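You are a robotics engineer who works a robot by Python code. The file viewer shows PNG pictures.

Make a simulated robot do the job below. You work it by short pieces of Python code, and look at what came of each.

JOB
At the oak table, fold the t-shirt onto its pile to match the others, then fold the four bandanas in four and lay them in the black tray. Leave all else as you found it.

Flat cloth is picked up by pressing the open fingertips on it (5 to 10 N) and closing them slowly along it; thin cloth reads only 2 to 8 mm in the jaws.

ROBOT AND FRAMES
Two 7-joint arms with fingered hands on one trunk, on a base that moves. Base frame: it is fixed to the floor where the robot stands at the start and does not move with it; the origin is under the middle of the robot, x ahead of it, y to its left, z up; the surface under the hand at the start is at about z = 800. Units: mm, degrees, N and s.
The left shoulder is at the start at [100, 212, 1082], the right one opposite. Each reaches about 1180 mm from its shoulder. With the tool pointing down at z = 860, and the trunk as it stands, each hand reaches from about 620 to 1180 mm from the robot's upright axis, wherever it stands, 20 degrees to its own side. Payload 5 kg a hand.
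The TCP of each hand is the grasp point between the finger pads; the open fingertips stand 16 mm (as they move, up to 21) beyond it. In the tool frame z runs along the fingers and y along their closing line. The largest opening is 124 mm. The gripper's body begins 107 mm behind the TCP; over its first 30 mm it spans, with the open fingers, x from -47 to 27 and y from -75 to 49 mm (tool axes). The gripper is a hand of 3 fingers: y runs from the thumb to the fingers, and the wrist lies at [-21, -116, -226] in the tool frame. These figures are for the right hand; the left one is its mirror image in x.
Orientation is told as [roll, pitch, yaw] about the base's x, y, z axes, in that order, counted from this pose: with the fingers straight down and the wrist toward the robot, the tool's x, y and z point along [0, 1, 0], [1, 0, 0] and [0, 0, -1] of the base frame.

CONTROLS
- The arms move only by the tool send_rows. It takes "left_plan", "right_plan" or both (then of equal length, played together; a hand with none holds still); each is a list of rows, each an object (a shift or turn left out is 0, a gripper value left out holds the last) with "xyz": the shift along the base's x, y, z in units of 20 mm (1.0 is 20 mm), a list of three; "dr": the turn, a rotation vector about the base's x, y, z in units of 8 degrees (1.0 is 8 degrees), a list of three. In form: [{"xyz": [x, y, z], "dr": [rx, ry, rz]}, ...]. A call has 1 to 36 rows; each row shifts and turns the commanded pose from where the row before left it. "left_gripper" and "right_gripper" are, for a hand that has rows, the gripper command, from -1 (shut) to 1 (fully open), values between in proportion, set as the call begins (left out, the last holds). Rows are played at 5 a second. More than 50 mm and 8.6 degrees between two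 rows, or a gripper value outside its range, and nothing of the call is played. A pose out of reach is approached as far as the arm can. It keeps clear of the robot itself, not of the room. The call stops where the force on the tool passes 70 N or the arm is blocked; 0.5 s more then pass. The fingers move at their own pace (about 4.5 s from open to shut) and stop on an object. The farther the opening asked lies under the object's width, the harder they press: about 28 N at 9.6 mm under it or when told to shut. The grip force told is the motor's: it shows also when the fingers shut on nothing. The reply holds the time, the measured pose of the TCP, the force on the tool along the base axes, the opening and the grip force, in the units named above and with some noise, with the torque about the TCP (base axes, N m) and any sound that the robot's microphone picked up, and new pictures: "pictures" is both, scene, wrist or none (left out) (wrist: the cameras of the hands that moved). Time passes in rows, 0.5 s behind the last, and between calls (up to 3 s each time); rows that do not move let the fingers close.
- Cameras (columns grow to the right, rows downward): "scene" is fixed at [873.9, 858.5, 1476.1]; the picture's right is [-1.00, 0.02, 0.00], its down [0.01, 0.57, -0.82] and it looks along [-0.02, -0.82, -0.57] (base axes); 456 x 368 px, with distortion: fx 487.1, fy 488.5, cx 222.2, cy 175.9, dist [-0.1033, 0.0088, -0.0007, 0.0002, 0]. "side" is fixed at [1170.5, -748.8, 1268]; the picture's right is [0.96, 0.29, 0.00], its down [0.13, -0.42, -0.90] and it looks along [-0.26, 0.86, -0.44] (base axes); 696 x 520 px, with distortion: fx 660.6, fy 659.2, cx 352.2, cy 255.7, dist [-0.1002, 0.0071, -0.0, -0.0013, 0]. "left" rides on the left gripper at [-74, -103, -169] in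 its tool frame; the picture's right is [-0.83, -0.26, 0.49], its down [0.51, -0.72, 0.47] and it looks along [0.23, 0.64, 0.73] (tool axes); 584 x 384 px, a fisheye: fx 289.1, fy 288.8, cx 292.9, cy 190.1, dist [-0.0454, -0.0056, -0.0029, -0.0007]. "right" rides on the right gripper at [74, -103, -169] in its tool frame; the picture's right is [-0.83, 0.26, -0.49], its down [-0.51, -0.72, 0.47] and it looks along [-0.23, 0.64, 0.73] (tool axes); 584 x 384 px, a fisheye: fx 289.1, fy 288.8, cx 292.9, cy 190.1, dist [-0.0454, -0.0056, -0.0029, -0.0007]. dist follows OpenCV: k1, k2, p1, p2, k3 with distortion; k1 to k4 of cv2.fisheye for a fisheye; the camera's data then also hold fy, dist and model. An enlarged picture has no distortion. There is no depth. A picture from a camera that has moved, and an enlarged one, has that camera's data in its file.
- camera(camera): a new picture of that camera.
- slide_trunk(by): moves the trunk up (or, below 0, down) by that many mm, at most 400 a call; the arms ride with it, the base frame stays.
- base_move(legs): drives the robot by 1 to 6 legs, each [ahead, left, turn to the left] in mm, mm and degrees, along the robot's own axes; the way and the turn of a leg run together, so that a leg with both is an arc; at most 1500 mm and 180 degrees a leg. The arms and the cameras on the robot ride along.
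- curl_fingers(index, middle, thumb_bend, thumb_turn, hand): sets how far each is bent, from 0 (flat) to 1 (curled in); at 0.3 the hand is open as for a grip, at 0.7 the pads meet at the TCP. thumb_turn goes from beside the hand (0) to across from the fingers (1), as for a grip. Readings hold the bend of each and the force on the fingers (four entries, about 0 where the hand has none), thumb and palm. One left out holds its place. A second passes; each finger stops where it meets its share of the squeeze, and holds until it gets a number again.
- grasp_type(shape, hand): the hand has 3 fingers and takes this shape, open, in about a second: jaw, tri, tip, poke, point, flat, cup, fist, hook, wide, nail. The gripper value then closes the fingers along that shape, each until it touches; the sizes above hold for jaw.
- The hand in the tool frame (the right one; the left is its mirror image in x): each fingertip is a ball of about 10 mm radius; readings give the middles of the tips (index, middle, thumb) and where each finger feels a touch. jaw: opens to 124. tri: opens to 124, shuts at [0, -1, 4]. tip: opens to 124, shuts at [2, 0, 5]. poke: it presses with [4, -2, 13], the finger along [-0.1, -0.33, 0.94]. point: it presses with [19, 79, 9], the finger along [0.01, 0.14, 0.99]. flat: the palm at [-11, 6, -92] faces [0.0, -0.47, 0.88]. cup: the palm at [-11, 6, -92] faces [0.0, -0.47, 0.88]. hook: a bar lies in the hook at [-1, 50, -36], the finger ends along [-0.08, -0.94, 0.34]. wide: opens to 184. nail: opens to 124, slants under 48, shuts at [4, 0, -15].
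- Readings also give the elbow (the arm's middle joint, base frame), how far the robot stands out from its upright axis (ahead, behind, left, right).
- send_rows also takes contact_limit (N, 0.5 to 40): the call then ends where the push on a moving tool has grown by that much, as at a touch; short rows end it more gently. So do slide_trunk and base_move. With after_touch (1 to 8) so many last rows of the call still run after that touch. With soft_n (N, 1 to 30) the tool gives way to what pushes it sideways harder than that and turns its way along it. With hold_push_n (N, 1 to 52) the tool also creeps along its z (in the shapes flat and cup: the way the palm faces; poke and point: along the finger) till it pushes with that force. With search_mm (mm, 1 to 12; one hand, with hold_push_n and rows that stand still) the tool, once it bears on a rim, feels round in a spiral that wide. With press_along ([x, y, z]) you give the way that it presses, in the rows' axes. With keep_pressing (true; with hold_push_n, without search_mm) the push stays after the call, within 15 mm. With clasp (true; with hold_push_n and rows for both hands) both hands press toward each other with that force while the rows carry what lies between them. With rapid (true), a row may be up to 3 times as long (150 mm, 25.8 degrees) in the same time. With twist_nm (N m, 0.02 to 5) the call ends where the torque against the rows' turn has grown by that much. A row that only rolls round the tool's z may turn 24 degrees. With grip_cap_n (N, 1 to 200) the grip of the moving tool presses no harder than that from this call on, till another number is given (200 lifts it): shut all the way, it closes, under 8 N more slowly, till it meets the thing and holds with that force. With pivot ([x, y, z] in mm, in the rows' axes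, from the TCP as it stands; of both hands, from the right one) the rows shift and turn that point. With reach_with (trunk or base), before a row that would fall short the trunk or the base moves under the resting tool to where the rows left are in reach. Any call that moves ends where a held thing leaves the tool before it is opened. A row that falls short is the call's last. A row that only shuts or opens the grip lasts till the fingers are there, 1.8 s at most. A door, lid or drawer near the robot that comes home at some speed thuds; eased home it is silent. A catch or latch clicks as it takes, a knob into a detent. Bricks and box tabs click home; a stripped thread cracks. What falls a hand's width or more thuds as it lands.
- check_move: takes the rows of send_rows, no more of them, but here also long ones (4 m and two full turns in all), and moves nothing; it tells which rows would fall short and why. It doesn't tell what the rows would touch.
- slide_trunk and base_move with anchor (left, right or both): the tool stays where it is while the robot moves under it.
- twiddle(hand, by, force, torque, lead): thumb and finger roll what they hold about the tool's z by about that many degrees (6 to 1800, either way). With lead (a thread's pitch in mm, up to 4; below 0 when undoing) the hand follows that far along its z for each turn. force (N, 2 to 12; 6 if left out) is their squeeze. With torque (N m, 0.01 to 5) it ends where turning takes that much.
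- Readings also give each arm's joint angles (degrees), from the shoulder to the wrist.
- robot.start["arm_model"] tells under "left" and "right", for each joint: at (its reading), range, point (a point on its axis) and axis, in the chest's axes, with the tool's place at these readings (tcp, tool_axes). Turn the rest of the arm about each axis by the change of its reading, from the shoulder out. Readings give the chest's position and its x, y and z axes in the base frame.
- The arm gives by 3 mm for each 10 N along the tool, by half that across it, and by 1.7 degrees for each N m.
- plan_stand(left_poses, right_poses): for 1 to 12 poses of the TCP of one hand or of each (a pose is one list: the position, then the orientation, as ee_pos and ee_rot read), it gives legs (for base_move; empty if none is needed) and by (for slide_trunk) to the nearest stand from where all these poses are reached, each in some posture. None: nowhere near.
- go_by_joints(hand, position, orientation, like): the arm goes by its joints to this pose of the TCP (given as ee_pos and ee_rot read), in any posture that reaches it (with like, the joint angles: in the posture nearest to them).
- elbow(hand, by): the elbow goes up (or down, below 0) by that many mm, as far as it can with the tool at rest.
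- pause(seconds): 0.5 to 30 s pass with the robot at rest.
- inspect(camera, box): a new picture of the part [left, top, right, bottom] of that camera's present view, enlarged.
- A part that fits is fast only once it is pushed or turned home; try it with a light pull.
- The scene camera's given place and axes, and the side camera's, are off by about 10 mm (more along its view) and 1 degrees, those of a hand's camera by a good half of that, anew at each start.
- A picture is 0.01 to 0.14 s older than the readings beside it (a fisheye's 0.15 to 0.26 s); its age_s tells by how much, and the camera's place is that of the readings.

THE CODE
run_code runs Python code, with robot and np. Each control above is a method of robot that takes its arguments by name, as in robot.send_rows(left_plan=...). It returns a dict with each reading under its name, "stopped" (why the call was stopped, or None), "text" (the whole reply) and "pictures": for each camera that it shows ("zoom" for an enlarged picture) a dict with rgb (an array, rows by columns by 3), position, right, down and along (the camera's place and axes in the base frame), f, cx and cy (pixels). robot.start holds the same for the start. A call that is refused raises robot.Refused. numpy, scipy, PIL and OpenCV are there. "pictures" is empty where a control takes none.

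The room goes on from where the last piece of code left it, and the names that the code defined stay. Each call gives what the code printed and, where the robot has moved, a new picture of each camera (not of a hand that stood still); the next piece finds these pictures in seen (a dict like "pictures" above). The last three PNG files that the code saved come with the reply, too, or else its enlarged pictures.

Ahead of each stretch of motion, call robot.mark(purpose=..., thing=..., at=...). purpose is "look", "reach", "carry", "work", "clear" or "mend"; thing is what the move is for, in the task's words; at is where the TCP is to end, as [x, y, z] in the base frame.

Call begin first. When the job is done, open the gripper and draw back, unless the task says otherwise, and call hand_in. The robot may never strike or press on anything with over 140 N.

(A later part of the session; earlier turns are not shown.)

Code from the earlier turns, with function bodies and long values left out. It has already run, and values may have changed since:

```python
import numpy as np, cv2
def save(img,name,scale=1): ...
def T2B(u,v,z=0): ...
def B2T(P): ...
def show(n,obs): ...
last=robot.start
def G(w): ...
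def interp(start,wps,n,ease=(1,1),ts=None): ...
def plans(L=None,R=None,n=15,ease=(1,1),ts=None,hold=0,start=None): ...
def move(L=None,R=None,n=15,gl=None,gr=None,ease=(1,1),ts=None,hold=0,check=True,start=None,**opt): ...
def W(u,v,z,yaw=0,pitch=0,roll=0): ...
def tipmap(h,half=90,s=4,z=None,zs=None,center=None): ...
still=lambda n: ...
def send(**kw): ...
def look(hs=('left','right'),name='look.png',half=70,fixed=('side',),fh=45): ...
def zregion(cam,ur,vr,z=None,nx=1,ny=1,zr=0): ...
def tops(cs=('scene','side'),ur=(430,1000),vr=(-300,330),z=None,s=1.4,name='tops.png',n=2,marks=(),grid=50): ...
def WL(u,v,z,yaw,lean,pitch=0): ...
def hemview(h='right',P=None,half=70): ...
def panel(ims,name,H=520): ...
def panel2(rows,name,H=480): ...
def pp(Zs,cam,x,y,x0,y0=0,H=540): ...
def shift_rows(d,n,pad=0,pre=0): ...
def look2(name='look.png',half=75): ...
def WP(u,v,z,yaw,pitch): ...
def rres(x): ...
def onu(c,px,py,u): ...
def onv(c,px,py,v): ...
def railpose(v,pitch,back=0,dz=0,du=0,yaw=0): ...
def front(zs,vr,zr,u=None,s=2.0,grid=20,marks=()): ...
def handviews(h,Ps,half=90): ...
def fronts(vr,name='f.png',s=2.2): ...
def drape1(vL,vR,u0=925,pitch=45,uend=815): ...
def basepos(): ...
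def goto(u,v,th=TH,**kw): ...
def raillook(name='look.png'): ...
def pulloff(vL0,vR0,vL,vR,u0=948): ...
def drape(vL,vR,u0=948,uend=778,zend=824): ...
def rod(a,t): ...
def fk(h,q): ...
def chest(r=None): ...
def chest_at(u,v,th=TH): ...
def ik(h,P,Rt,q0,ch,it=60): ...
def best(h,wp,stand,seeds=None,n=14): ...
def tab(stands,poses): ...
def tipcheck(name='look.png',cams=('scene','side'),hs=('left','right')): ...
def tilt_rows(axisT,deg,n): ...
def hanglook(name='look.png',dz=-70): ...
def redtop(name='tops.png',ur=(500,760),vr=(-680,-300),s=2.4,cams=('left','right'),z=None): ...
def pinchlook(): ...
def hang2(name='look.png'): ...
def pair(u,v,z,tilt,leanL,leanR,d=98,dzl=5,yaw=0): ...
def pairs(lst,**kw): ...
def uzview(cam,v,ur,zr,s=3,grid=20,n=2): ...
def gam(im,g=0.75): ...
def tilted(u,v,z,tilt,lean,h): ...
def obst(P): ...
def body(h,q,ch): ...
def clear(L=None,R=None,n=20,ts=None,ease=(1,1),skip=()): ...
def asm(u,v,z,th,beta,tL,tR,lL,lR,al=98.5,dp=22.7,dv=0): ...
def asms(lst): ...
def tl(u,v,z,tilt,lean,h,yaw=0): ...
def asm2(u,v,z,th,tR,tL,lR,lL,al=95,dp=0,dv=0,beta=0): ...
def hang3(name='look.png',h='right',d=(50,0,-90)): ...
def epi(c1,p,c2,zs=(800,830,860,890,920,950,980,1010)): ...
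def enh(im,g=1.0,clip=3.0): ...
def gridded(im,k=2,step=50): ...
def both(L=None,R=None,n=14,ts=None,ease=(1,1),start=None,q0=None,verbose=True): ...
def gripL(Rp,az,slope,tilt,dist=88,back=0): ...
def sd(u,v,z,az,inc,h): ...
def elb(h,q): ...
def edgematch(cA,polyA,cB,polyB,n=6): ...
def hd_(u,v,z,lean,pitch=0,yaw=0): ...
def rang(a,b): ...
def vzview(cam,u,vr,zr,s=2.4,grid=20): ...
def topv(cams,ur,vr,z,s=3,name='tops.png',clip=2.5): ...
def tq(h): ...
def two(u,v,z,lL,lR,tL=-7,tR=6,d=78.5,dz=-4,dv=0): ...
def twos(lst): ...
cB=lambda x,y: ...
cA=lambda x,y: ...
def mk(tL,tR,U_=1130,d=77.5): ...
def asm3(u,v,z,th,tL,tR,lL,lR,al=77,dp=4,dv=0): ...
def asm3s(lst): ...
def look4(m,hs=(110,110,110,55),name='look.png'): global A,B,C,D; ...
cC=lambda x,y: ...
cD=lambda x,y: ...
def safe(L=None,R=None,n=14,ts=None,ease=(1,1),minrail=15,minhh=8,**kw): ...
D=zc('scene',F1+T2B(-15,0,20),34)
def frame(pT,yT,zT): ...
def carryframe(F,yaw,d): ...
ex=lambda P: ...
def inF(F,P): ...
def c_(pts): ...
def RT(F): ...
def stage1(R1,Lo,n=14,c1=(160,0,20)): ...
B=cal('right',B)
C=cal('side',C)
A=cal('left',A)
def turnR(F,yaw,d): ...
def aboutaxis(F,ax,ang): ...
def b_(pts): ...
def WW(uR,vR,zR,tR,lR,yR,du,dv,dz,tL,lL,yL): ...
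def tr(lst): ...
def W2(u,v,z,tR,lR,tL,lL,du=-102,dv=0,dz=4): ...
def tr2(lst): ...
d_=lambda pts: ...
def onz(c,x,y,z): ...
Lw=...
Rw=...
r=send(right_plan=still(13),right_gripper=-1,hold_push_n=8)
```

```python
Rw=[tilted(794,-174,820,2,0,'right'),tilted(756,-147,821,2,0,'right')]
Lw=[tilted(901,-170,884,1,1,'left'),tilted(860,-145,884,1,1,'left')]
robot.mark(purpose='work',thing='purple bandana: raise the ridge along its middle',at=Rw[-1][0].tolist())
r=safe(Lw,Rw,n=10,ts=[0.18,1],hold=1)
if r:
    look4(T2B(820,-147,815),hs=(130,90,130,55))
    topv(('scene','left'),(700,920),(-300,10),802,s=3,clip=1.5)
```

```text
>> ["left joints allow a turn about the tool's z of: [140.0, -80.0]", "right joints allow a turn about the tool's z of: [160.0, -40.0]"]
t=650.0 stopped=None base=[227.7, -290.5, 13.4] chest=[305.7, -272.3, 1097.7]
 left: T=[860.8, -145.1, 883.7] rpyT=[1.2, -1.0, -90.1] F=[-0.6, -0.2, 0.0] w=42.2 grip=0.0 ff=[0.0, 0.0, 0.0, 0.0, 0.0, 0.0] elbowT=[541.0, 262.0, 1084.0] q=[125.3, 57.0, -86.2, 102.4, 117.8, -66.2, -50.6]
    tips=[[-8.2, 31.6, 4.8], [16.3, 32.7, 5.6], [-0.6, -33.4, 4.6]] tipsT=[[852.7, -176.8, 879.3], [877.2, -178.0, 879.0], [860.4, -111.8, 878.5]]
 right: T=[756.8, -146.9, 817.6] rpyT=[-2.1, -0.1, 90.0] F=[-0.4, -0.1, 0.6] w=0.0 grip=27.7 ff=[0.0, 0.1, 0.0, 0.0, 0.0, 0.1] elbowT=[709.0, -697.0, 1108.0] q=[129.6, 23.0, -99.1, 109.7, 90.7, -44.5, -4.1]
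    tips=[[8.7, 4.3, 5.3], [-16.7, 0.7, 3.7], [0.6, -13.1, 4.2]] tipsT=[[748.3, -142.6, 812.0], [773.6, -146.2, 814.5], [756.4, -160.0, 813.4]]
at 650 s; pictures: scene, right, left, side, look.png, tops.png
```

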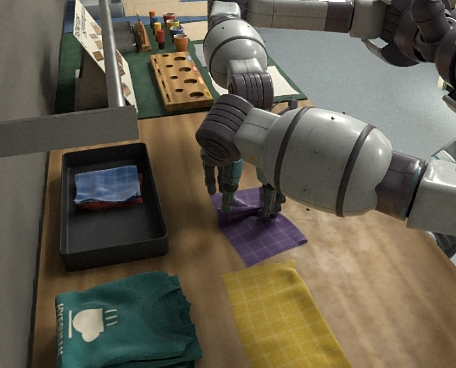

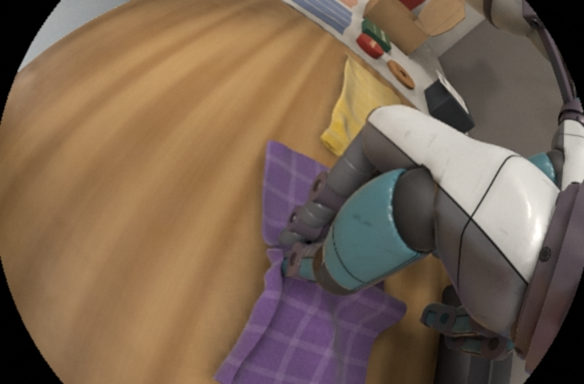

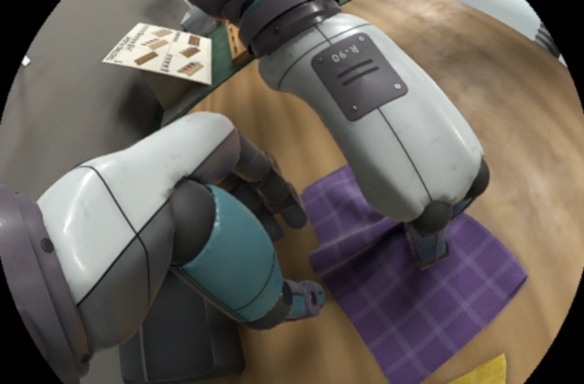

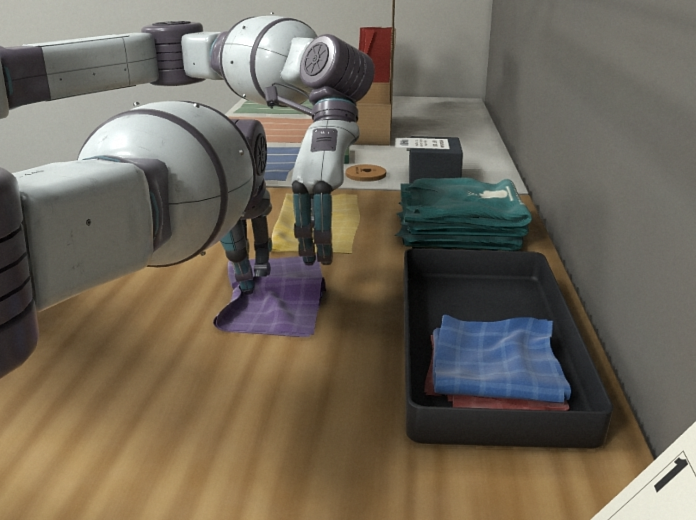

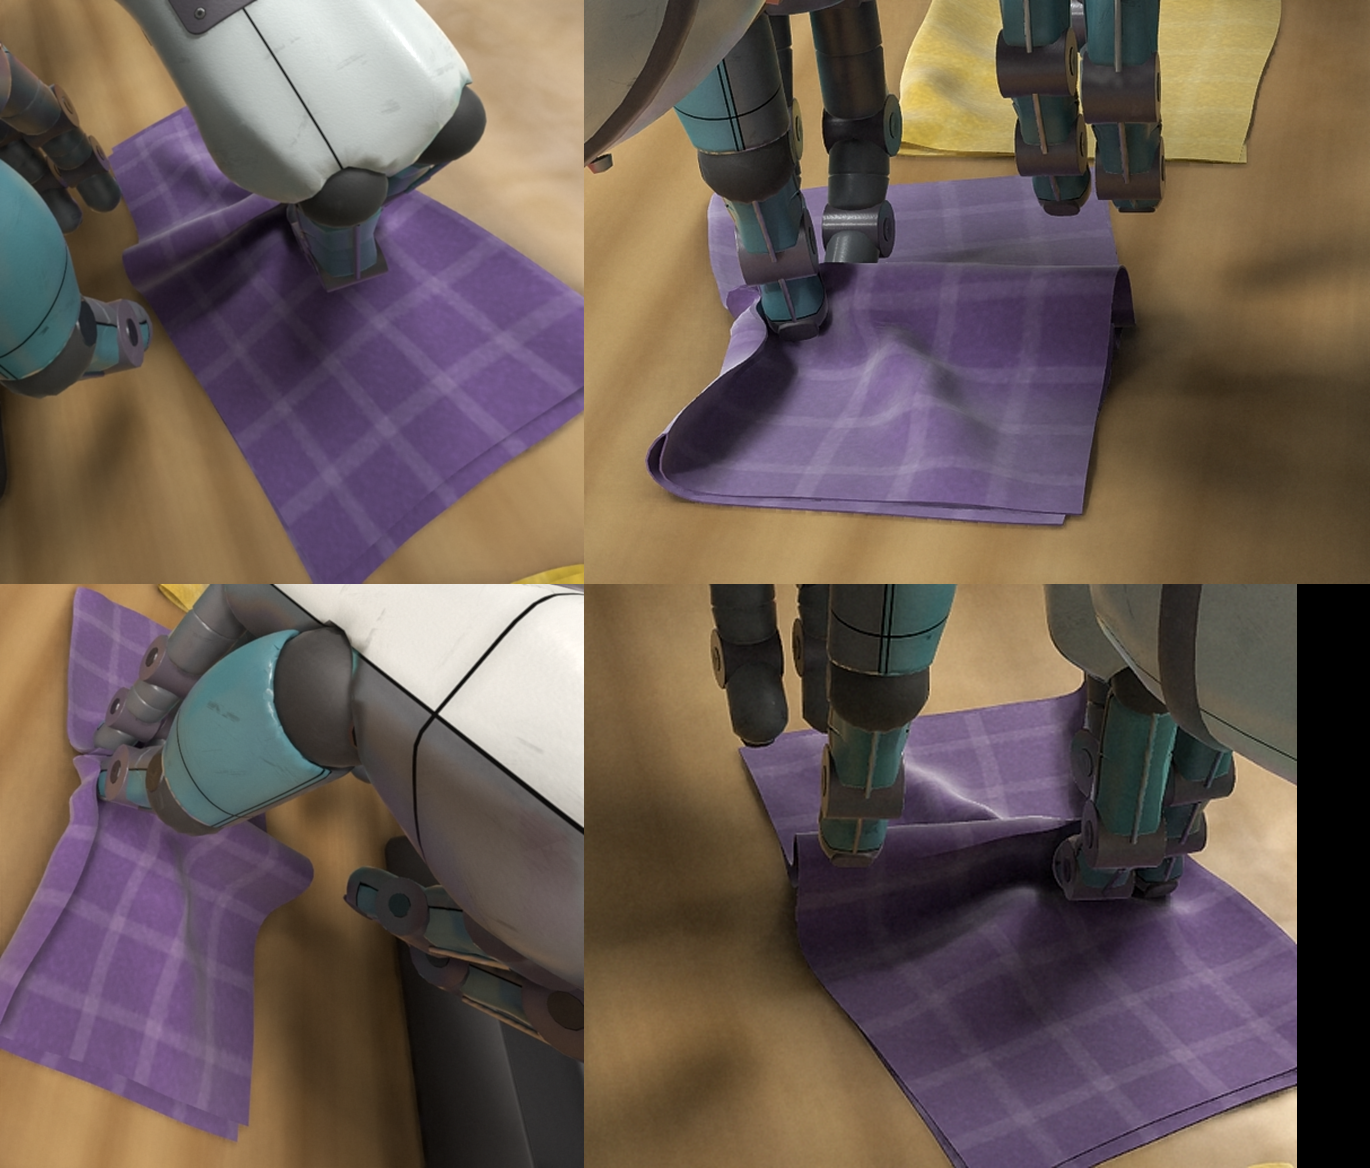

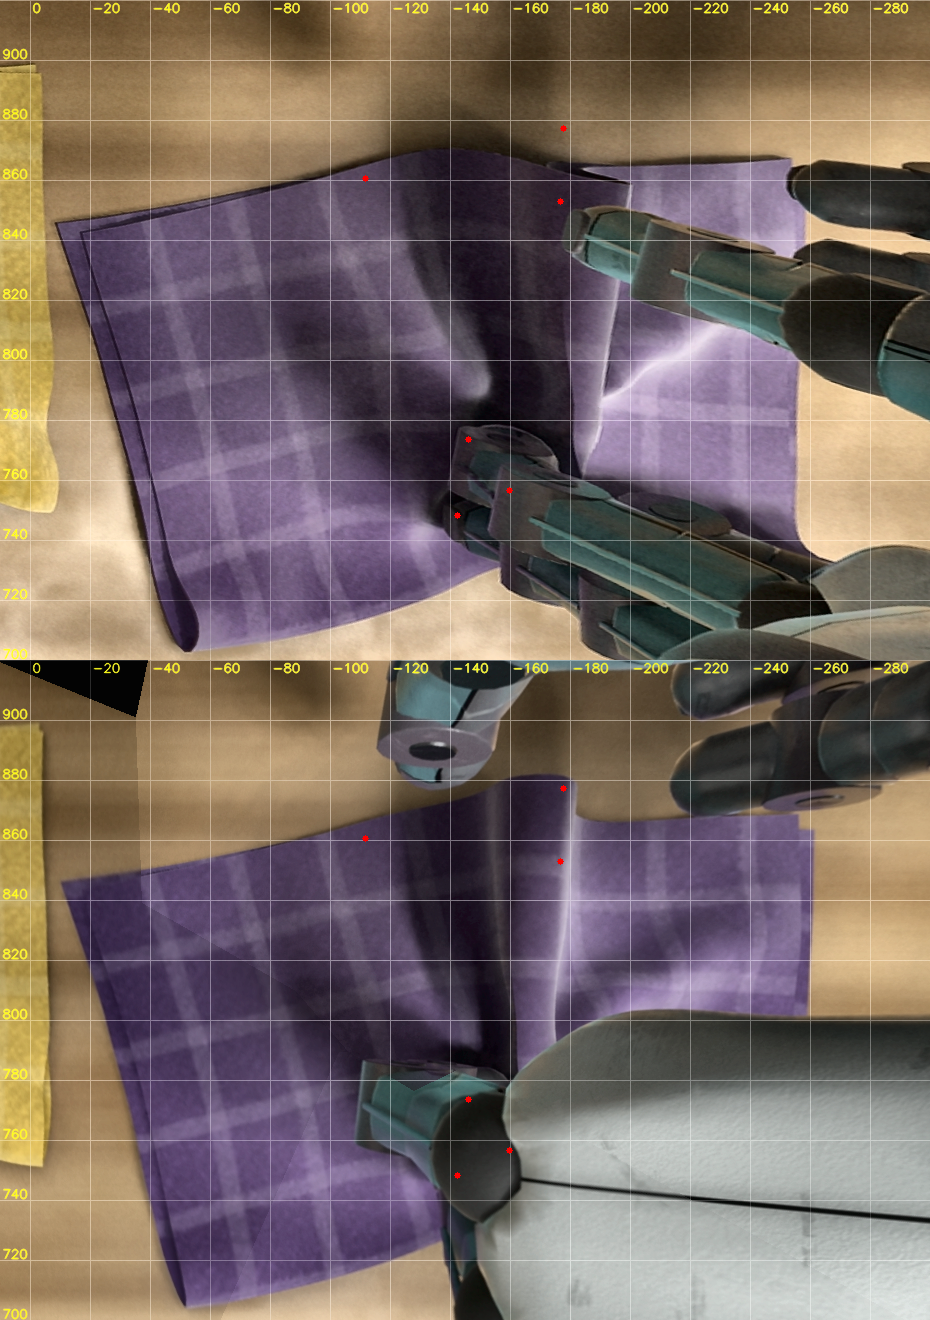

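```python
look4(T2B(862,-152,818),hs=(50,32,55,20))
save(gridded(enh(C['rgb'],clip=4),1.6),'c.png'); save(gridded(enh(D['rgb'],clip=4),2.2),'d.png')
```

```text
at 650 s; pictures: look.png, c.png, d.png
```

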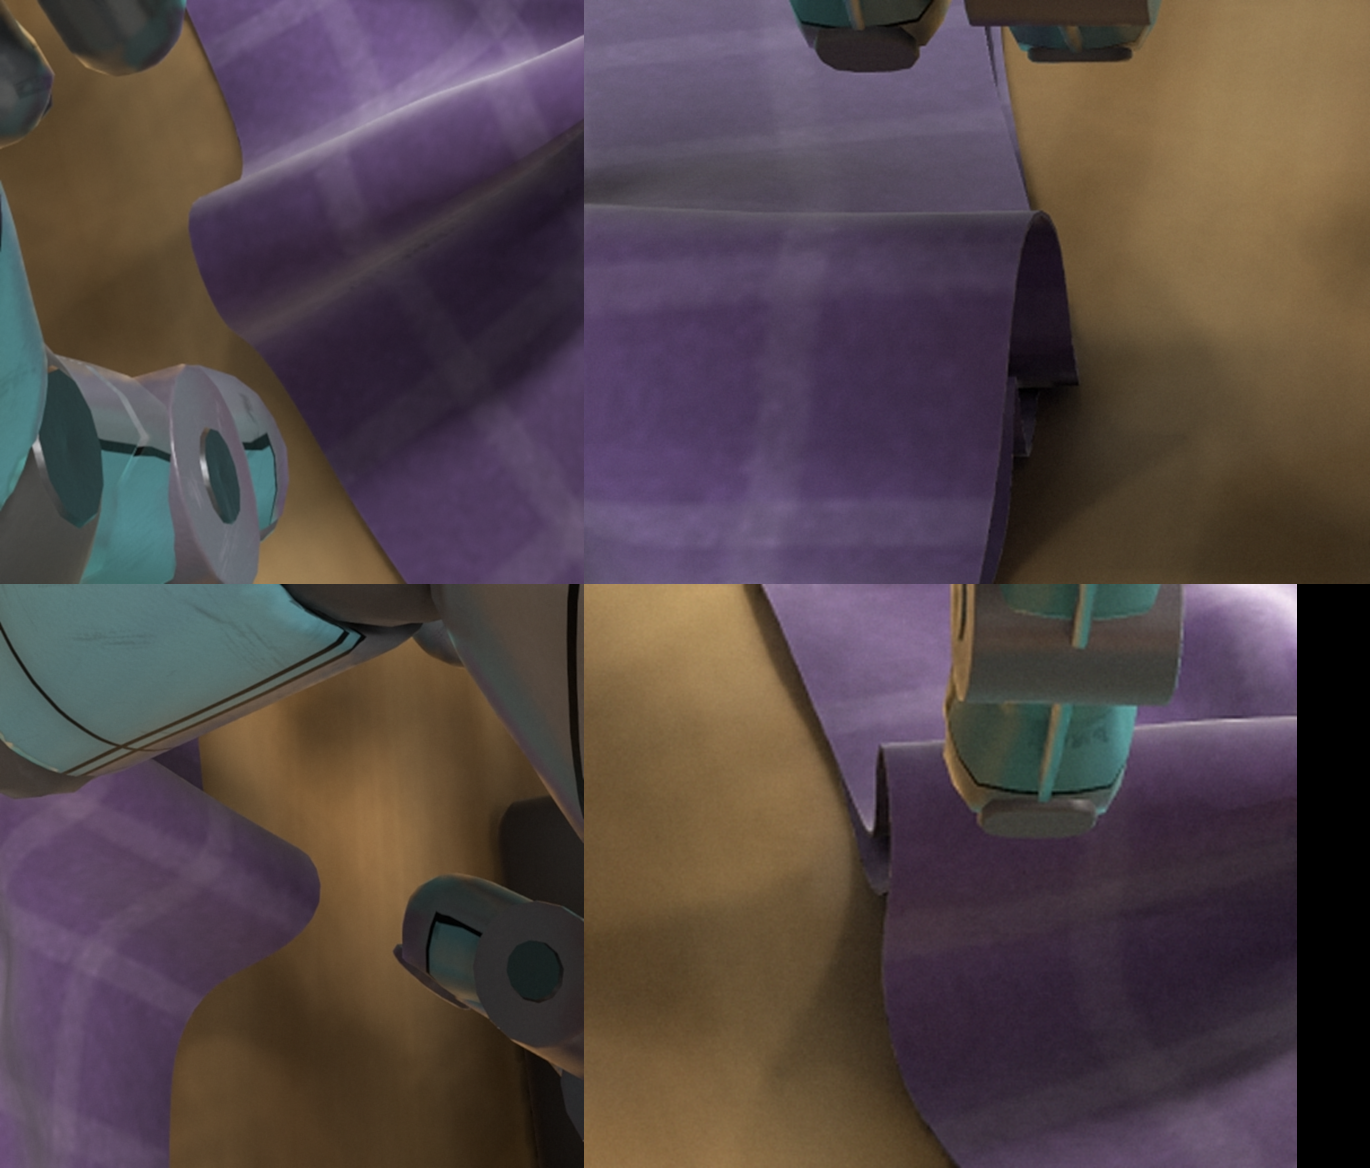

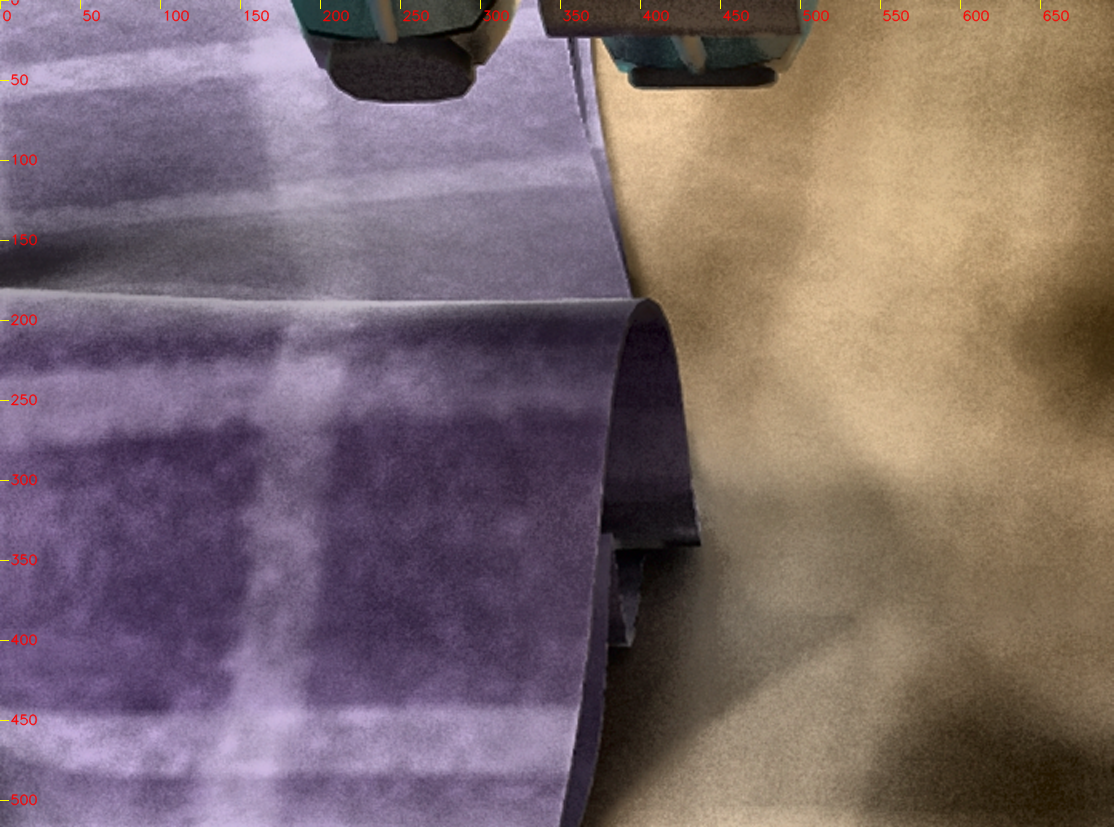

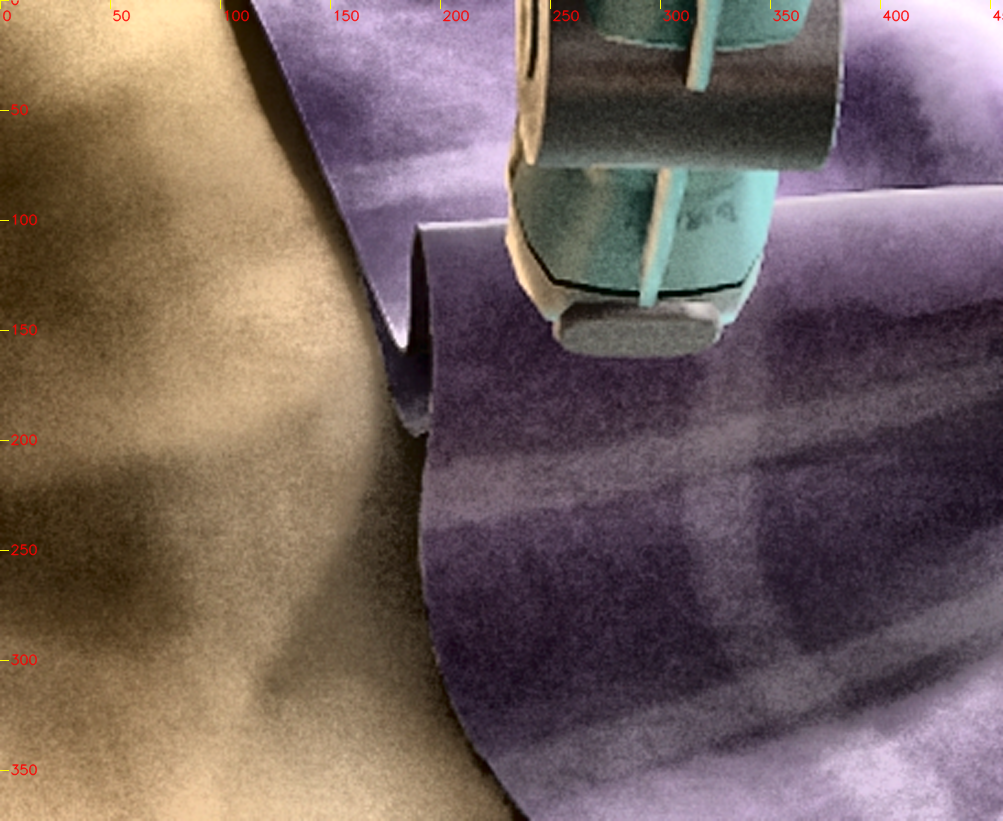

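```python
print('crossings on the stripe 30 mm inside the open edge')
show('s3',[cC(756,520),cB(84,962)]); show('s4',[cC(797,272),cB(190,880),cA(335,190)]); show('s5',[cA(395,268),cD(1108,905)]); show('s6',[cA(466,392),cD(1150,1075)])
print('open edge, right flank'); e=edgematch(B,b_([(170,1100),(182,1030),(205,993),(260,965),(305,925),(319,885),(308,855)]),C,c_([(975,640),(980,583),(990,500),(1002,420),(1008,340),(1014,270),(1025,225),(1042,212),(1058,235),(1070,300)]))
print('open edge, left flank'); e=edgematch(A,[(191,215),(198,270),(225,320),(265,355),(320,450),(400,575)],D,d_([(880,745),(888,790),(889,870),(884,950),(886,1030),(905,1105),(955,1165),(1010,1250)]))
for z in (802,808,814): print(z,onz(C,378,336,z),onz(C,392,403,z),onz(C,437,340,z),onz(D,190,196,z),onz(D,182,158,z))
```

```text
crossings on the stripe 30 mm inside the open edge
s3 [ 836.6 -183.3  803.2] [2.9 2.9]
s4 [ 843.5 -163.1  823.1] [5.  5.7 4.7]
s5 [ 843.6 -145.4  817.4] [0.3 0.3]
s6 [ 843.3 -127.1  806. ] [0.4 0.4]
open edge, right flank
(170, 516) [346. 567.] [ 864.6 -198.9  798.6] [1.8 1.8]
(182, 446) [349. 532.] [ 864.6 -186.9  798.5] [0. 0.]
(205, 409) [356. 468.] [ 864.8 -180.1  804.1] [0. 0.]
(260, 381) [371. 365.] [ 866.3 -174.8  816.7] [0. 0.]
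(305, 341) [378. 269.] [ 866.6 -167.9  827.3] [0. 0.]
(319, 301) [385. 220.] [ 866.8 -160.5  830.6] [0. 0.]
(308, 271) [387. 213.] [ 866.3 -154.4  828.6] [0. 0.]
open edge, left flank
(191, 215) [189. 103.] [ 867.6 -161.4  834.2] [0.4 0.4]
(198, 270) [193. 126.] [ 868.8 -151.5  836.4] [0. 0.]
(225, 320) [195. 179.] [ 870.  -145.7  828.6] [0. 0.]
(265, 355) [192. 249.] [ 871.1 -144.3  813. ] [0. 0.]
(320, 450) [211. 340.] [ 870.9 -130.2  802.5] [0. 0.]
(400, 575) [267. 418.] [ 865.7 -108.2  801.2] [0. 0.]
802 [ 863.  -140.1  802. ] [ 867.  -158.6  802. ] [ 871.1 -140.6  802. ] [ 865.  -172.6  802. ] [ 863.9 -184.2  802. ]
808 [ 864.3 -151.1  808. ] [ 868.3 -169.3  808. ] [ 872.4 -151.5  808. ] [ 866.6 -165.5  808. ] [ 865.5 -177.   808. ]
814 [ 865.7 -162.   814. ] [ 869.6 -179.9  814. ] [ 873.6 -162.5  814. ] [ 868.2 -158.4  814. ] [ 867.1 -169.8  814. ]
at 650 s; pictures: none, as the robot has not moved
```

```python
Lw=[tilted(848,-144,862,0,1.5,'left'),tilted(845,-144,836,0,1.8,'left')]
both(Lw,None,n=6)
robot.mark(purpose='reach',thing='purple bandana: ridge near the open edge',at=T2B(845,-144,821).tolist())
r=safe(Lw,None,n=6,ease=(1,0),minhh=0)
if r:
    r=send(left_plan=shift_rows((0,0,-11),3,pad=6),hold_push_n=6); tq('left')
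    look4(T2B(830,-147,815),hs=(130,90,130,55))
    topv(('scene','side'),(700,920),(-300,10),802,s=3,clip=1.5)
```

```text
hand-hand (11, 'palm', 'palm', 5) margin {'left': 40, 'right': 34} err {'left': np.float64(0.0), 'right': np.float64(0.0)} {'l:table': (37, 'fing', 5), 'r:table': (17, 'fing', 0)}
>> ["left joints allow a turn about the tool's z of: [140.0, -80.0]"]
t=651.8 stopped=None base=[227.8, -290.4, 13.4] chest=[305.8, -272.1, 1097.8]
 left: T=[844.1, -143.0, 835.4] rpyT=[-0.1, -1.7, -90.1] F=[-0.2, -0.2, 0.1] w=42.2 grip=0.0 ff=[0.0, 0.0, 0.0, 0.0, 0.0, 0.0] elbowT=[530.0, 268.0, 1061.0] q=[120.7, 58.4, -86.4, 104.1, 116.5, -63.4, -51.9]
    tips=[[-8.2, 31.6, 4.8], [16.3, 32.7, 5.6], [-0.6, -33.4, 4.6]] tipsT=[[835.8, -174.7, 831.6], [860.3, -175.8, 830.7], [843.5, -109.7, 829.8]]
 right: T=[756.9, -146.8, 817.7] rpyT=[-2.1, -0.1, 90.0] F=[-0.4, 0.0, 0.5] w=0.0 grip=27.8 ff=[0.0, 0.0, 0.0, 0.1, 0.0, 0.0] elbowT=[709.0, -697.0, 1108.0] q=[129.6, 23.1, -99.1, 109.7, 90.7, -44.5, -4.1]
    tips=[[8.7, 4.3, 5.3], [-16.7, 0.7, 3.7], [0.6, -13.1, 4.2]] tipsT=[[748.4, -142.5, 812.1], [773.8, -146.1, 814.6], [756.5, -159.9, 813.5]]
t=654.0 stopped=None base=[227.8, -290.5, 13.4] chest=[305.3, -272.4, 1097.8]
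 left: T=[844.7, -144.0, 822.1] rpyT=[0.1, -1.4, -90.0] F=[-0.2, 0.1, 5.5] w=45.0 grip=0.2 ff=[0.0, 0.0, 0.0, 0.0, 0.0, 0.1] elbowT=[531.0, 267.0, 1055.0] q=[119.5, 58.1, -86.3, 104.0, 115.4, -62.7, -52.1]
    tips=[[-8.2, 31.6, 4.8], [16.3, 32.7, 5.6], [0.5, -32.4, 3.0]] tipsT=[[836.5, -175.7, 818.1], [861.0, -176.8, 817.3], [845.2, -111.7, 818.3]]
 right: T=[756.5, -147.0, 818.0] rpyT=[-2.1, -0.1, 90.0] F=[-0.4, -0.1, 0.4] w=0.0 grip=28.0 ff=[0.1, 0.0, 0.0, 0.0, 0.0, 0.1] elbowT=[709.0, -697.0, 1108.0] q=[129.6, 23.1, -99.1, 109.7, 90.7, -44.5, -4.1]
    tips=[[8.7, 4.3, 5.3], [-16.7, 0.7, 3.7], [0.6, -13.1, 4.2]] tipsT=[[748.0, -142.7, 812.4], [773.3, -146.3, 814.9], [756.0, -160.1, 813.8]]
left F [-0.2  0.1  5.5] torque T [ 0.25 -0.08  0.02] centre of push dv,du [45.3 14.1]
at 654 s; pictures: scene, left, side, look.png, tops.png
```

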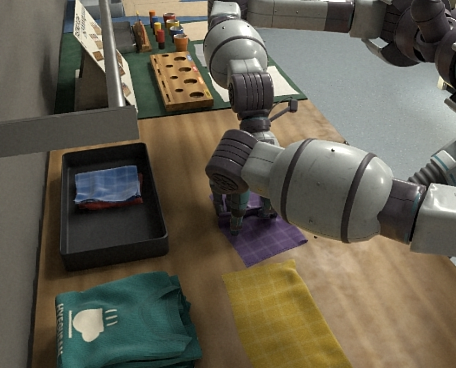

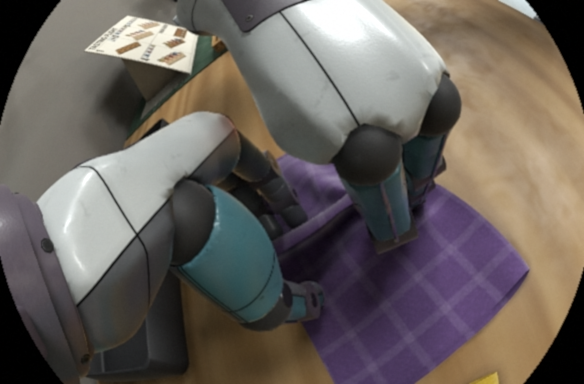

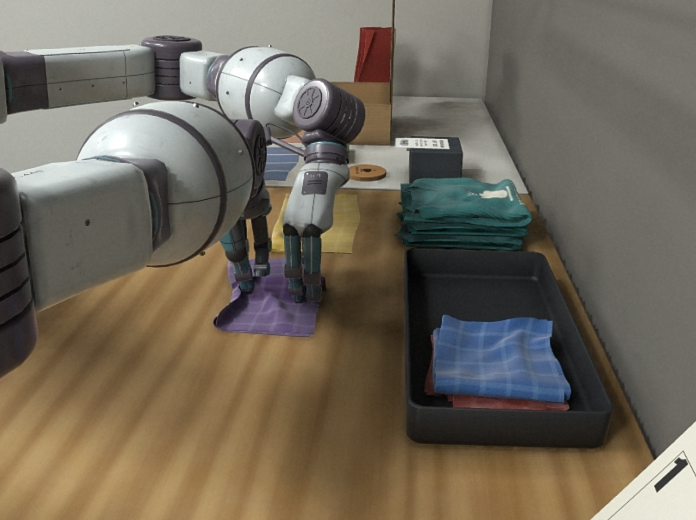

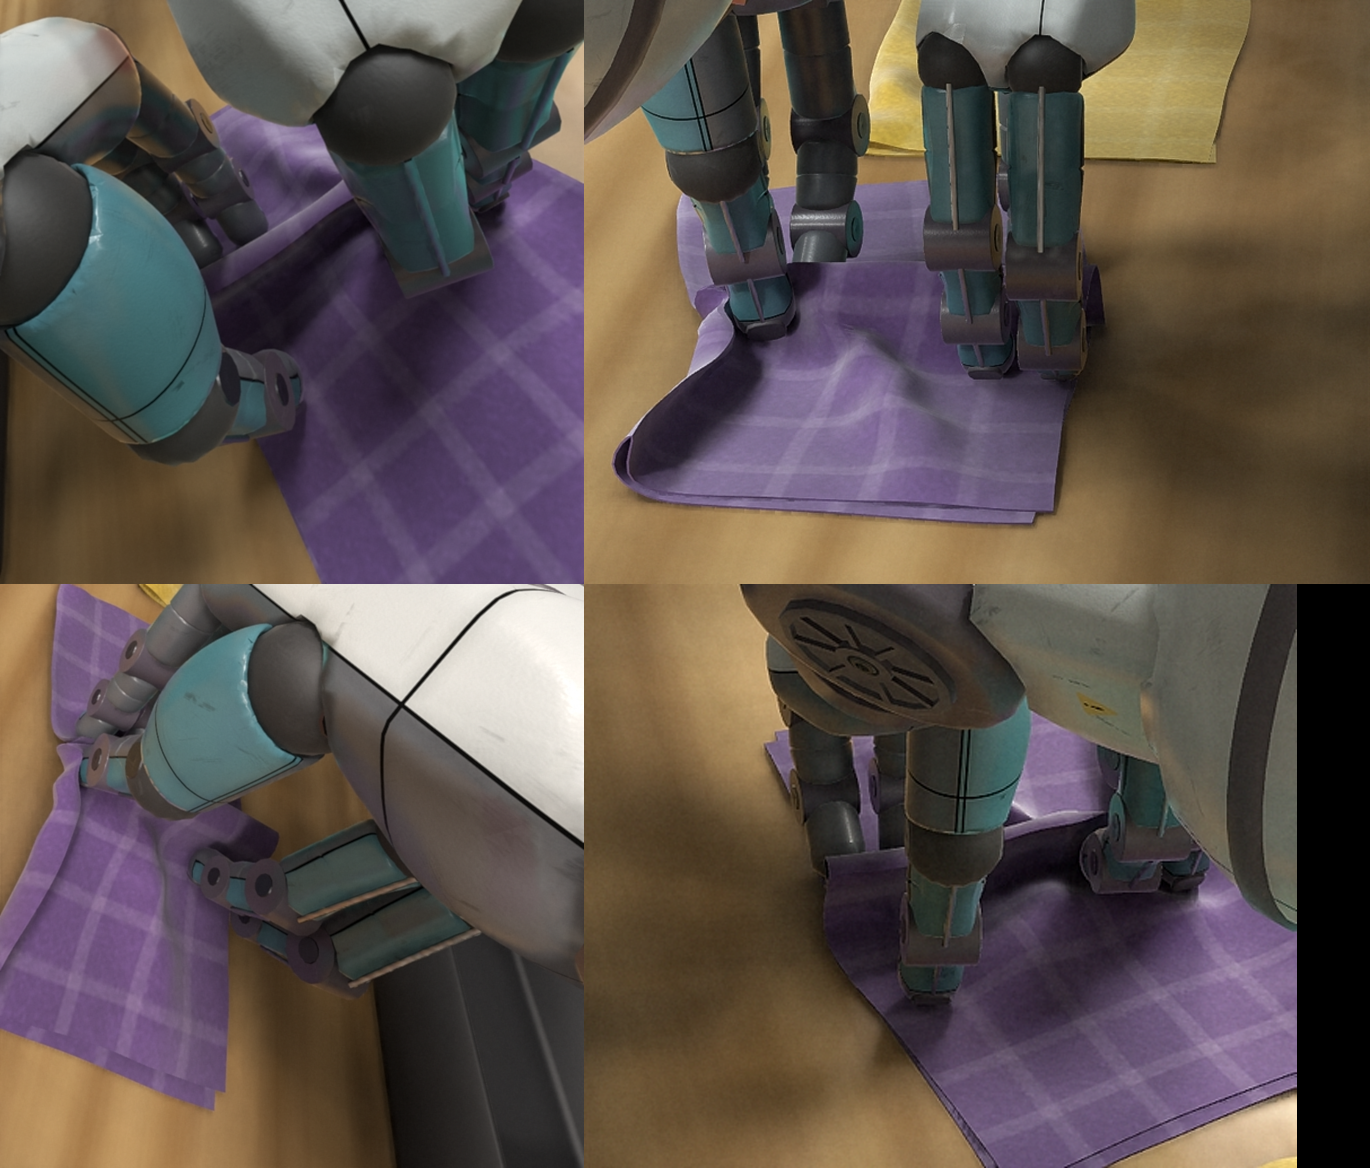

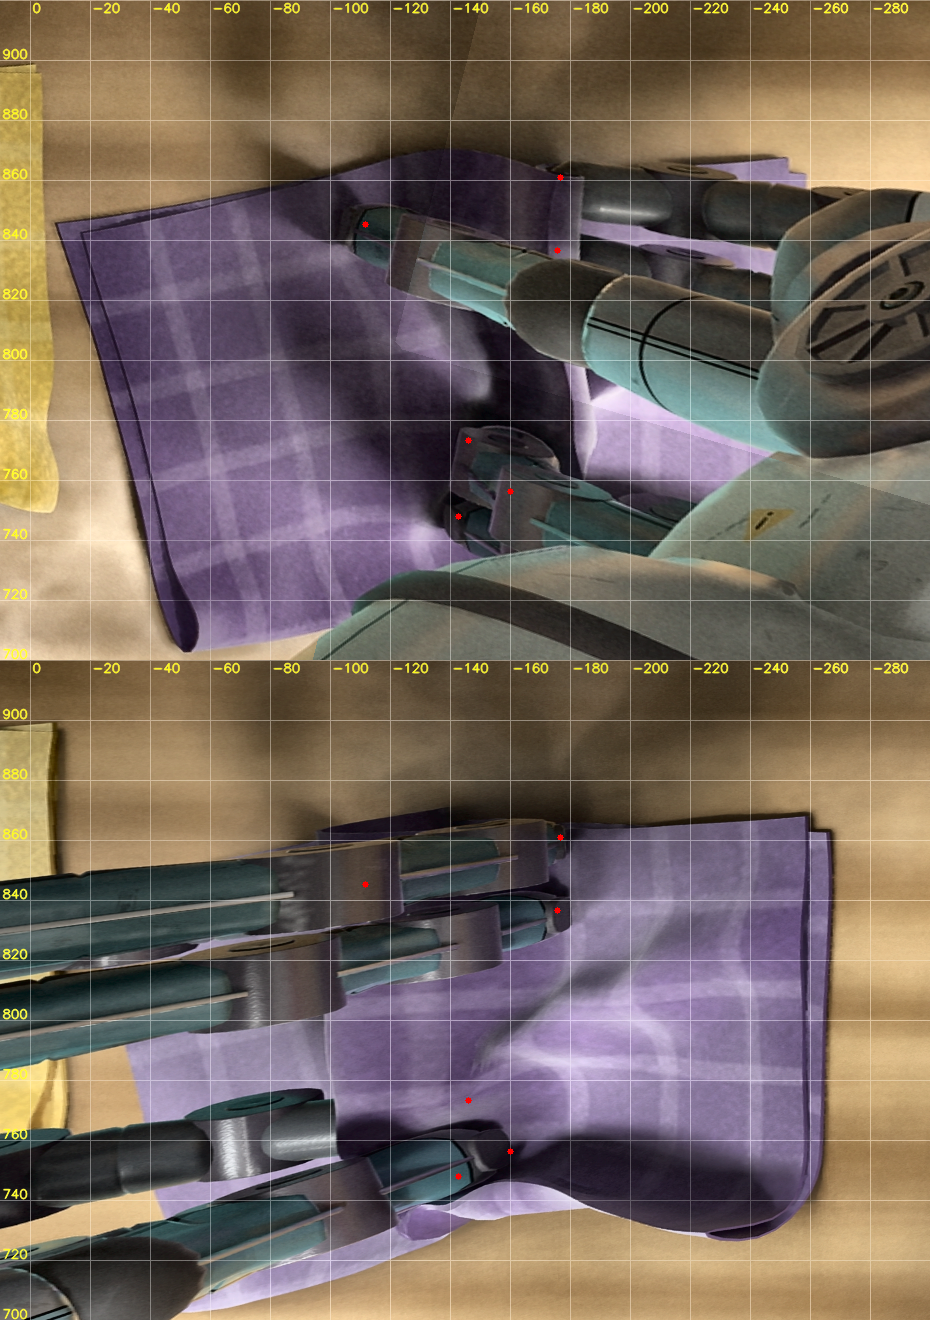

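```python
r=send(left_plan=tilt_rows((1,0,0),1.7,4),hold_push_n=6); tq('left')
robot.mark(purpose='work',thing='purple bandana: pinch the ridge near the open edge',at=T2B(845,-144,821).tolist())
dv=1000*B2T(np.array(last['left_torque']))[0]/max(last['left_wrist_force'][2],1)
if abs(dv)<24:
    r=send(left_plan=still(5),left_gripper=G(26),hold_push_n=6); tq('left')
look4(T2B(830,-147,815),hs=(130,90,130,55))
topv(('scene','side'),(700,920),(-300,10),802,s=3,clip=1.5)
```

```text
t=655.3 stopped=None base=[227.8, -290.4, 13.4] chest=[305.4, -272.4, 1097.8]
 left: T=[844.8, -143.8, 821.7] rpyT=[-0.1, -0.1, -90.1] F=[0.6, -0.2, 5.5] w=44.0 grip=0.1 ff=[0.0, 0.0, 0.0, 0.1, 0.0, 0.1] elbowT=[535.0, 265.0, 1057.0] q=[120.0, 57.6, -86.7, 104.0, 114.4, -63.5, -51.0]
    tips=[[-9.2, 32.1, 4.7], [16.3, 32.7, 5.6], [0.0, -33.6, 4.0]] tipsT=[[835.5, -175.9, 817.1], [861.0, -176.6, 816.1], [844.9, -110.2, 817.6]]
 right: T=[756.6, -146.9, 817.9] rpyT=[-2.1, -0.1, 90.0] F=[-0.4, 0.0, 0.4] w=0.0 grip=28.2 ff=[0.0, 0.0, 0.0, 0.0, 0.1, 0.2] elbowT=[709.0, -697.0, 1107.0] q=[129.6, 23.1, -99.1, 109.7, 90.7, -44.5, -4.1]
    tips=[[8.7, 4.3, 5.3], [-16.7, 0.7, 3.7], [0.6, -13.1, 4.2]] tipsT=[[748.1, -142.6, 812.3], [773.4, -146.2, 814.8], [756.2, -160.0, 813.7]]
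left F [ 0.6 -0.2  5.5] torque T [ 0.03 -0.08  0.03] centre of push dv,du [ 6.  14.4]
t=657.4 stopped=None base=[227.8, -290.4, 13.4] chest=[304.8, -272.4, 1097.9]
 left: T=[844.0, -144.1, 820.4] rpyT=[0.0, -0.1, -90.0] F=[-0.4, -0.2, 8.1] w=16.7 grip=1.1 ff=[0.0, 0.1, 0.1, 0.0, 0.1, 0.0] elbowT=[534.0, 266.0, 1056.0] q=[119.8, 57.7, -86.7, 104.2, 114.2, -63.2, -50.9]
    tips=[[-7.9, 13.3, 3.9], [14.6, 15.8, 4.1], [0.2, -15.9, 2.7]] tipsT=[[836.1, -157.4, 816.5], [858.6, -159.9, 816.3], [844.2, -128.2, 817.7]]
 right: T=[756.4, -147.0, 818.0] rpyT=[-2.2, -0.1, 90.0] F=[-0.4, 0.0, 0.4] w=0.0 grip=28.2 ff=[0.0, 0.0, 0.0, 0.0, 0.0, 0.1] elbowT=[709.0, -697.0, 1107.0] q=[129.6, 23.1, -99.1, 109.7, 90.7, -44.5, -4.1]
    tips=[[8.7, 4.3, 5.3], [-16.7, 0.7, 3.7], [0.6, -13.1, 4.2]] tipsT=[[747.9, -142.7, 812.4], [773.2, -146.3, 814.9], [755.9, -160.1, 813.8]]
left F [-0.4 -0.2  8.1] torque T [ 0.02 -0.09  0.01] centre of push dv,du [ 2.6 10.7]
at 657 s; pictures: scene, left, side, look.png, tops.png
```

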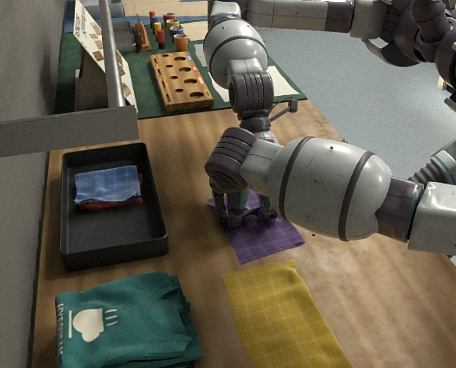

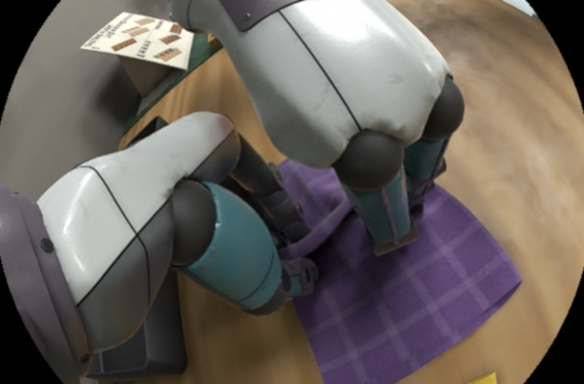

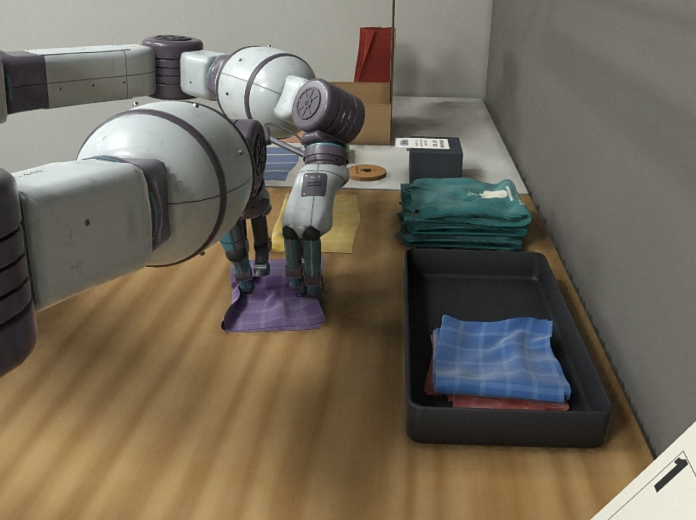

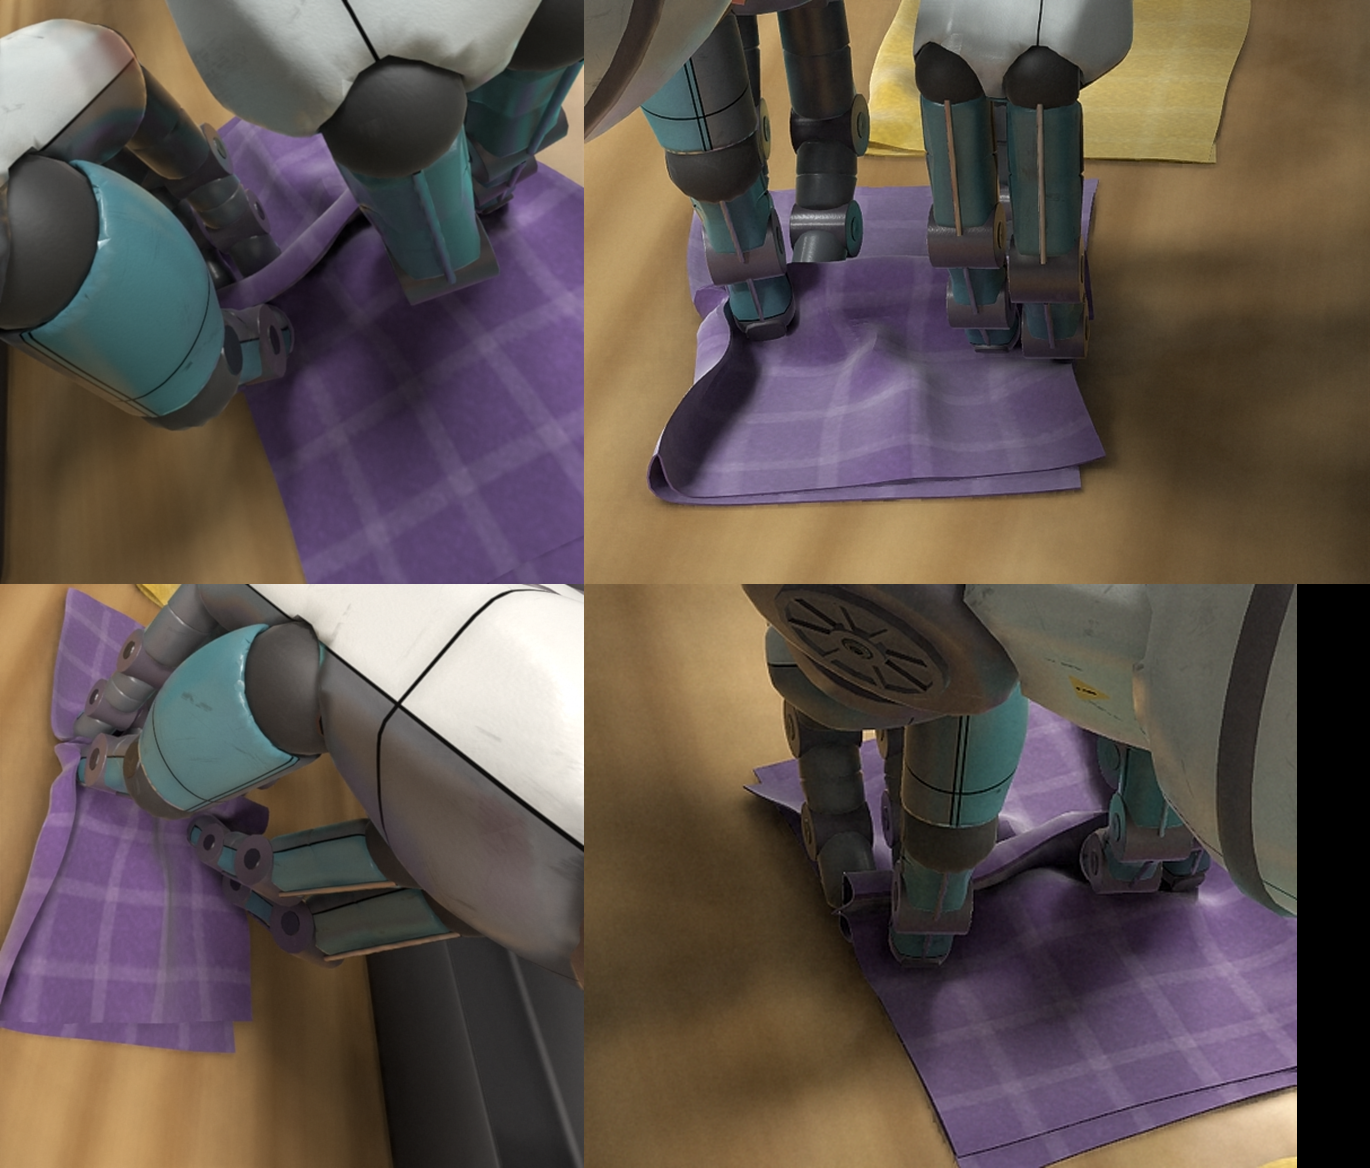

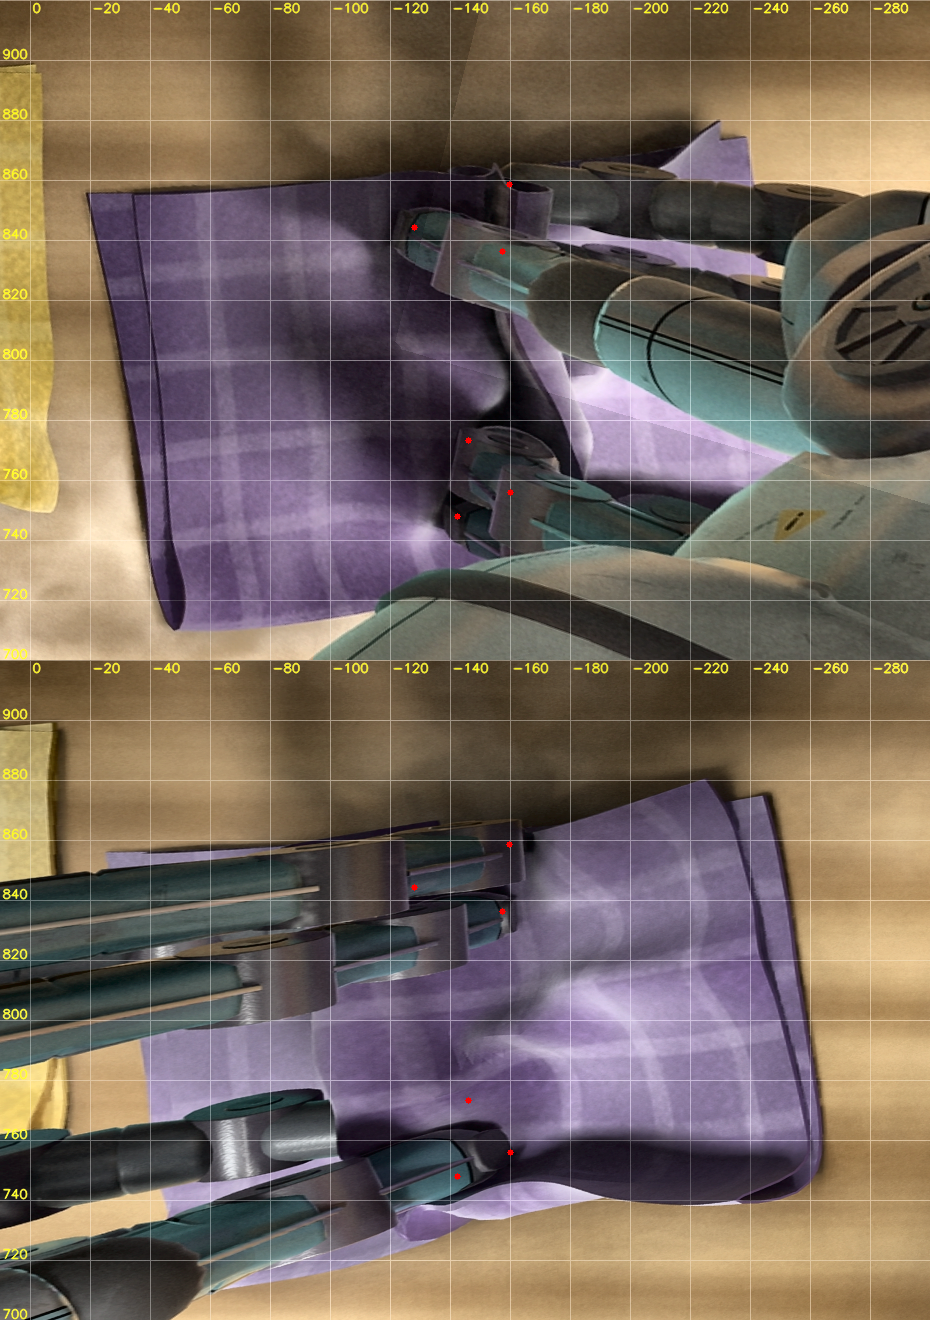

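```python
look4(T2B(860,-146,818),hs=(50,32,50,17))
save(gridded(enh(D['rgb'],clip=4),2.2),'d.png')
```

```text
at 657 s; pictures: look.png, d.png
```

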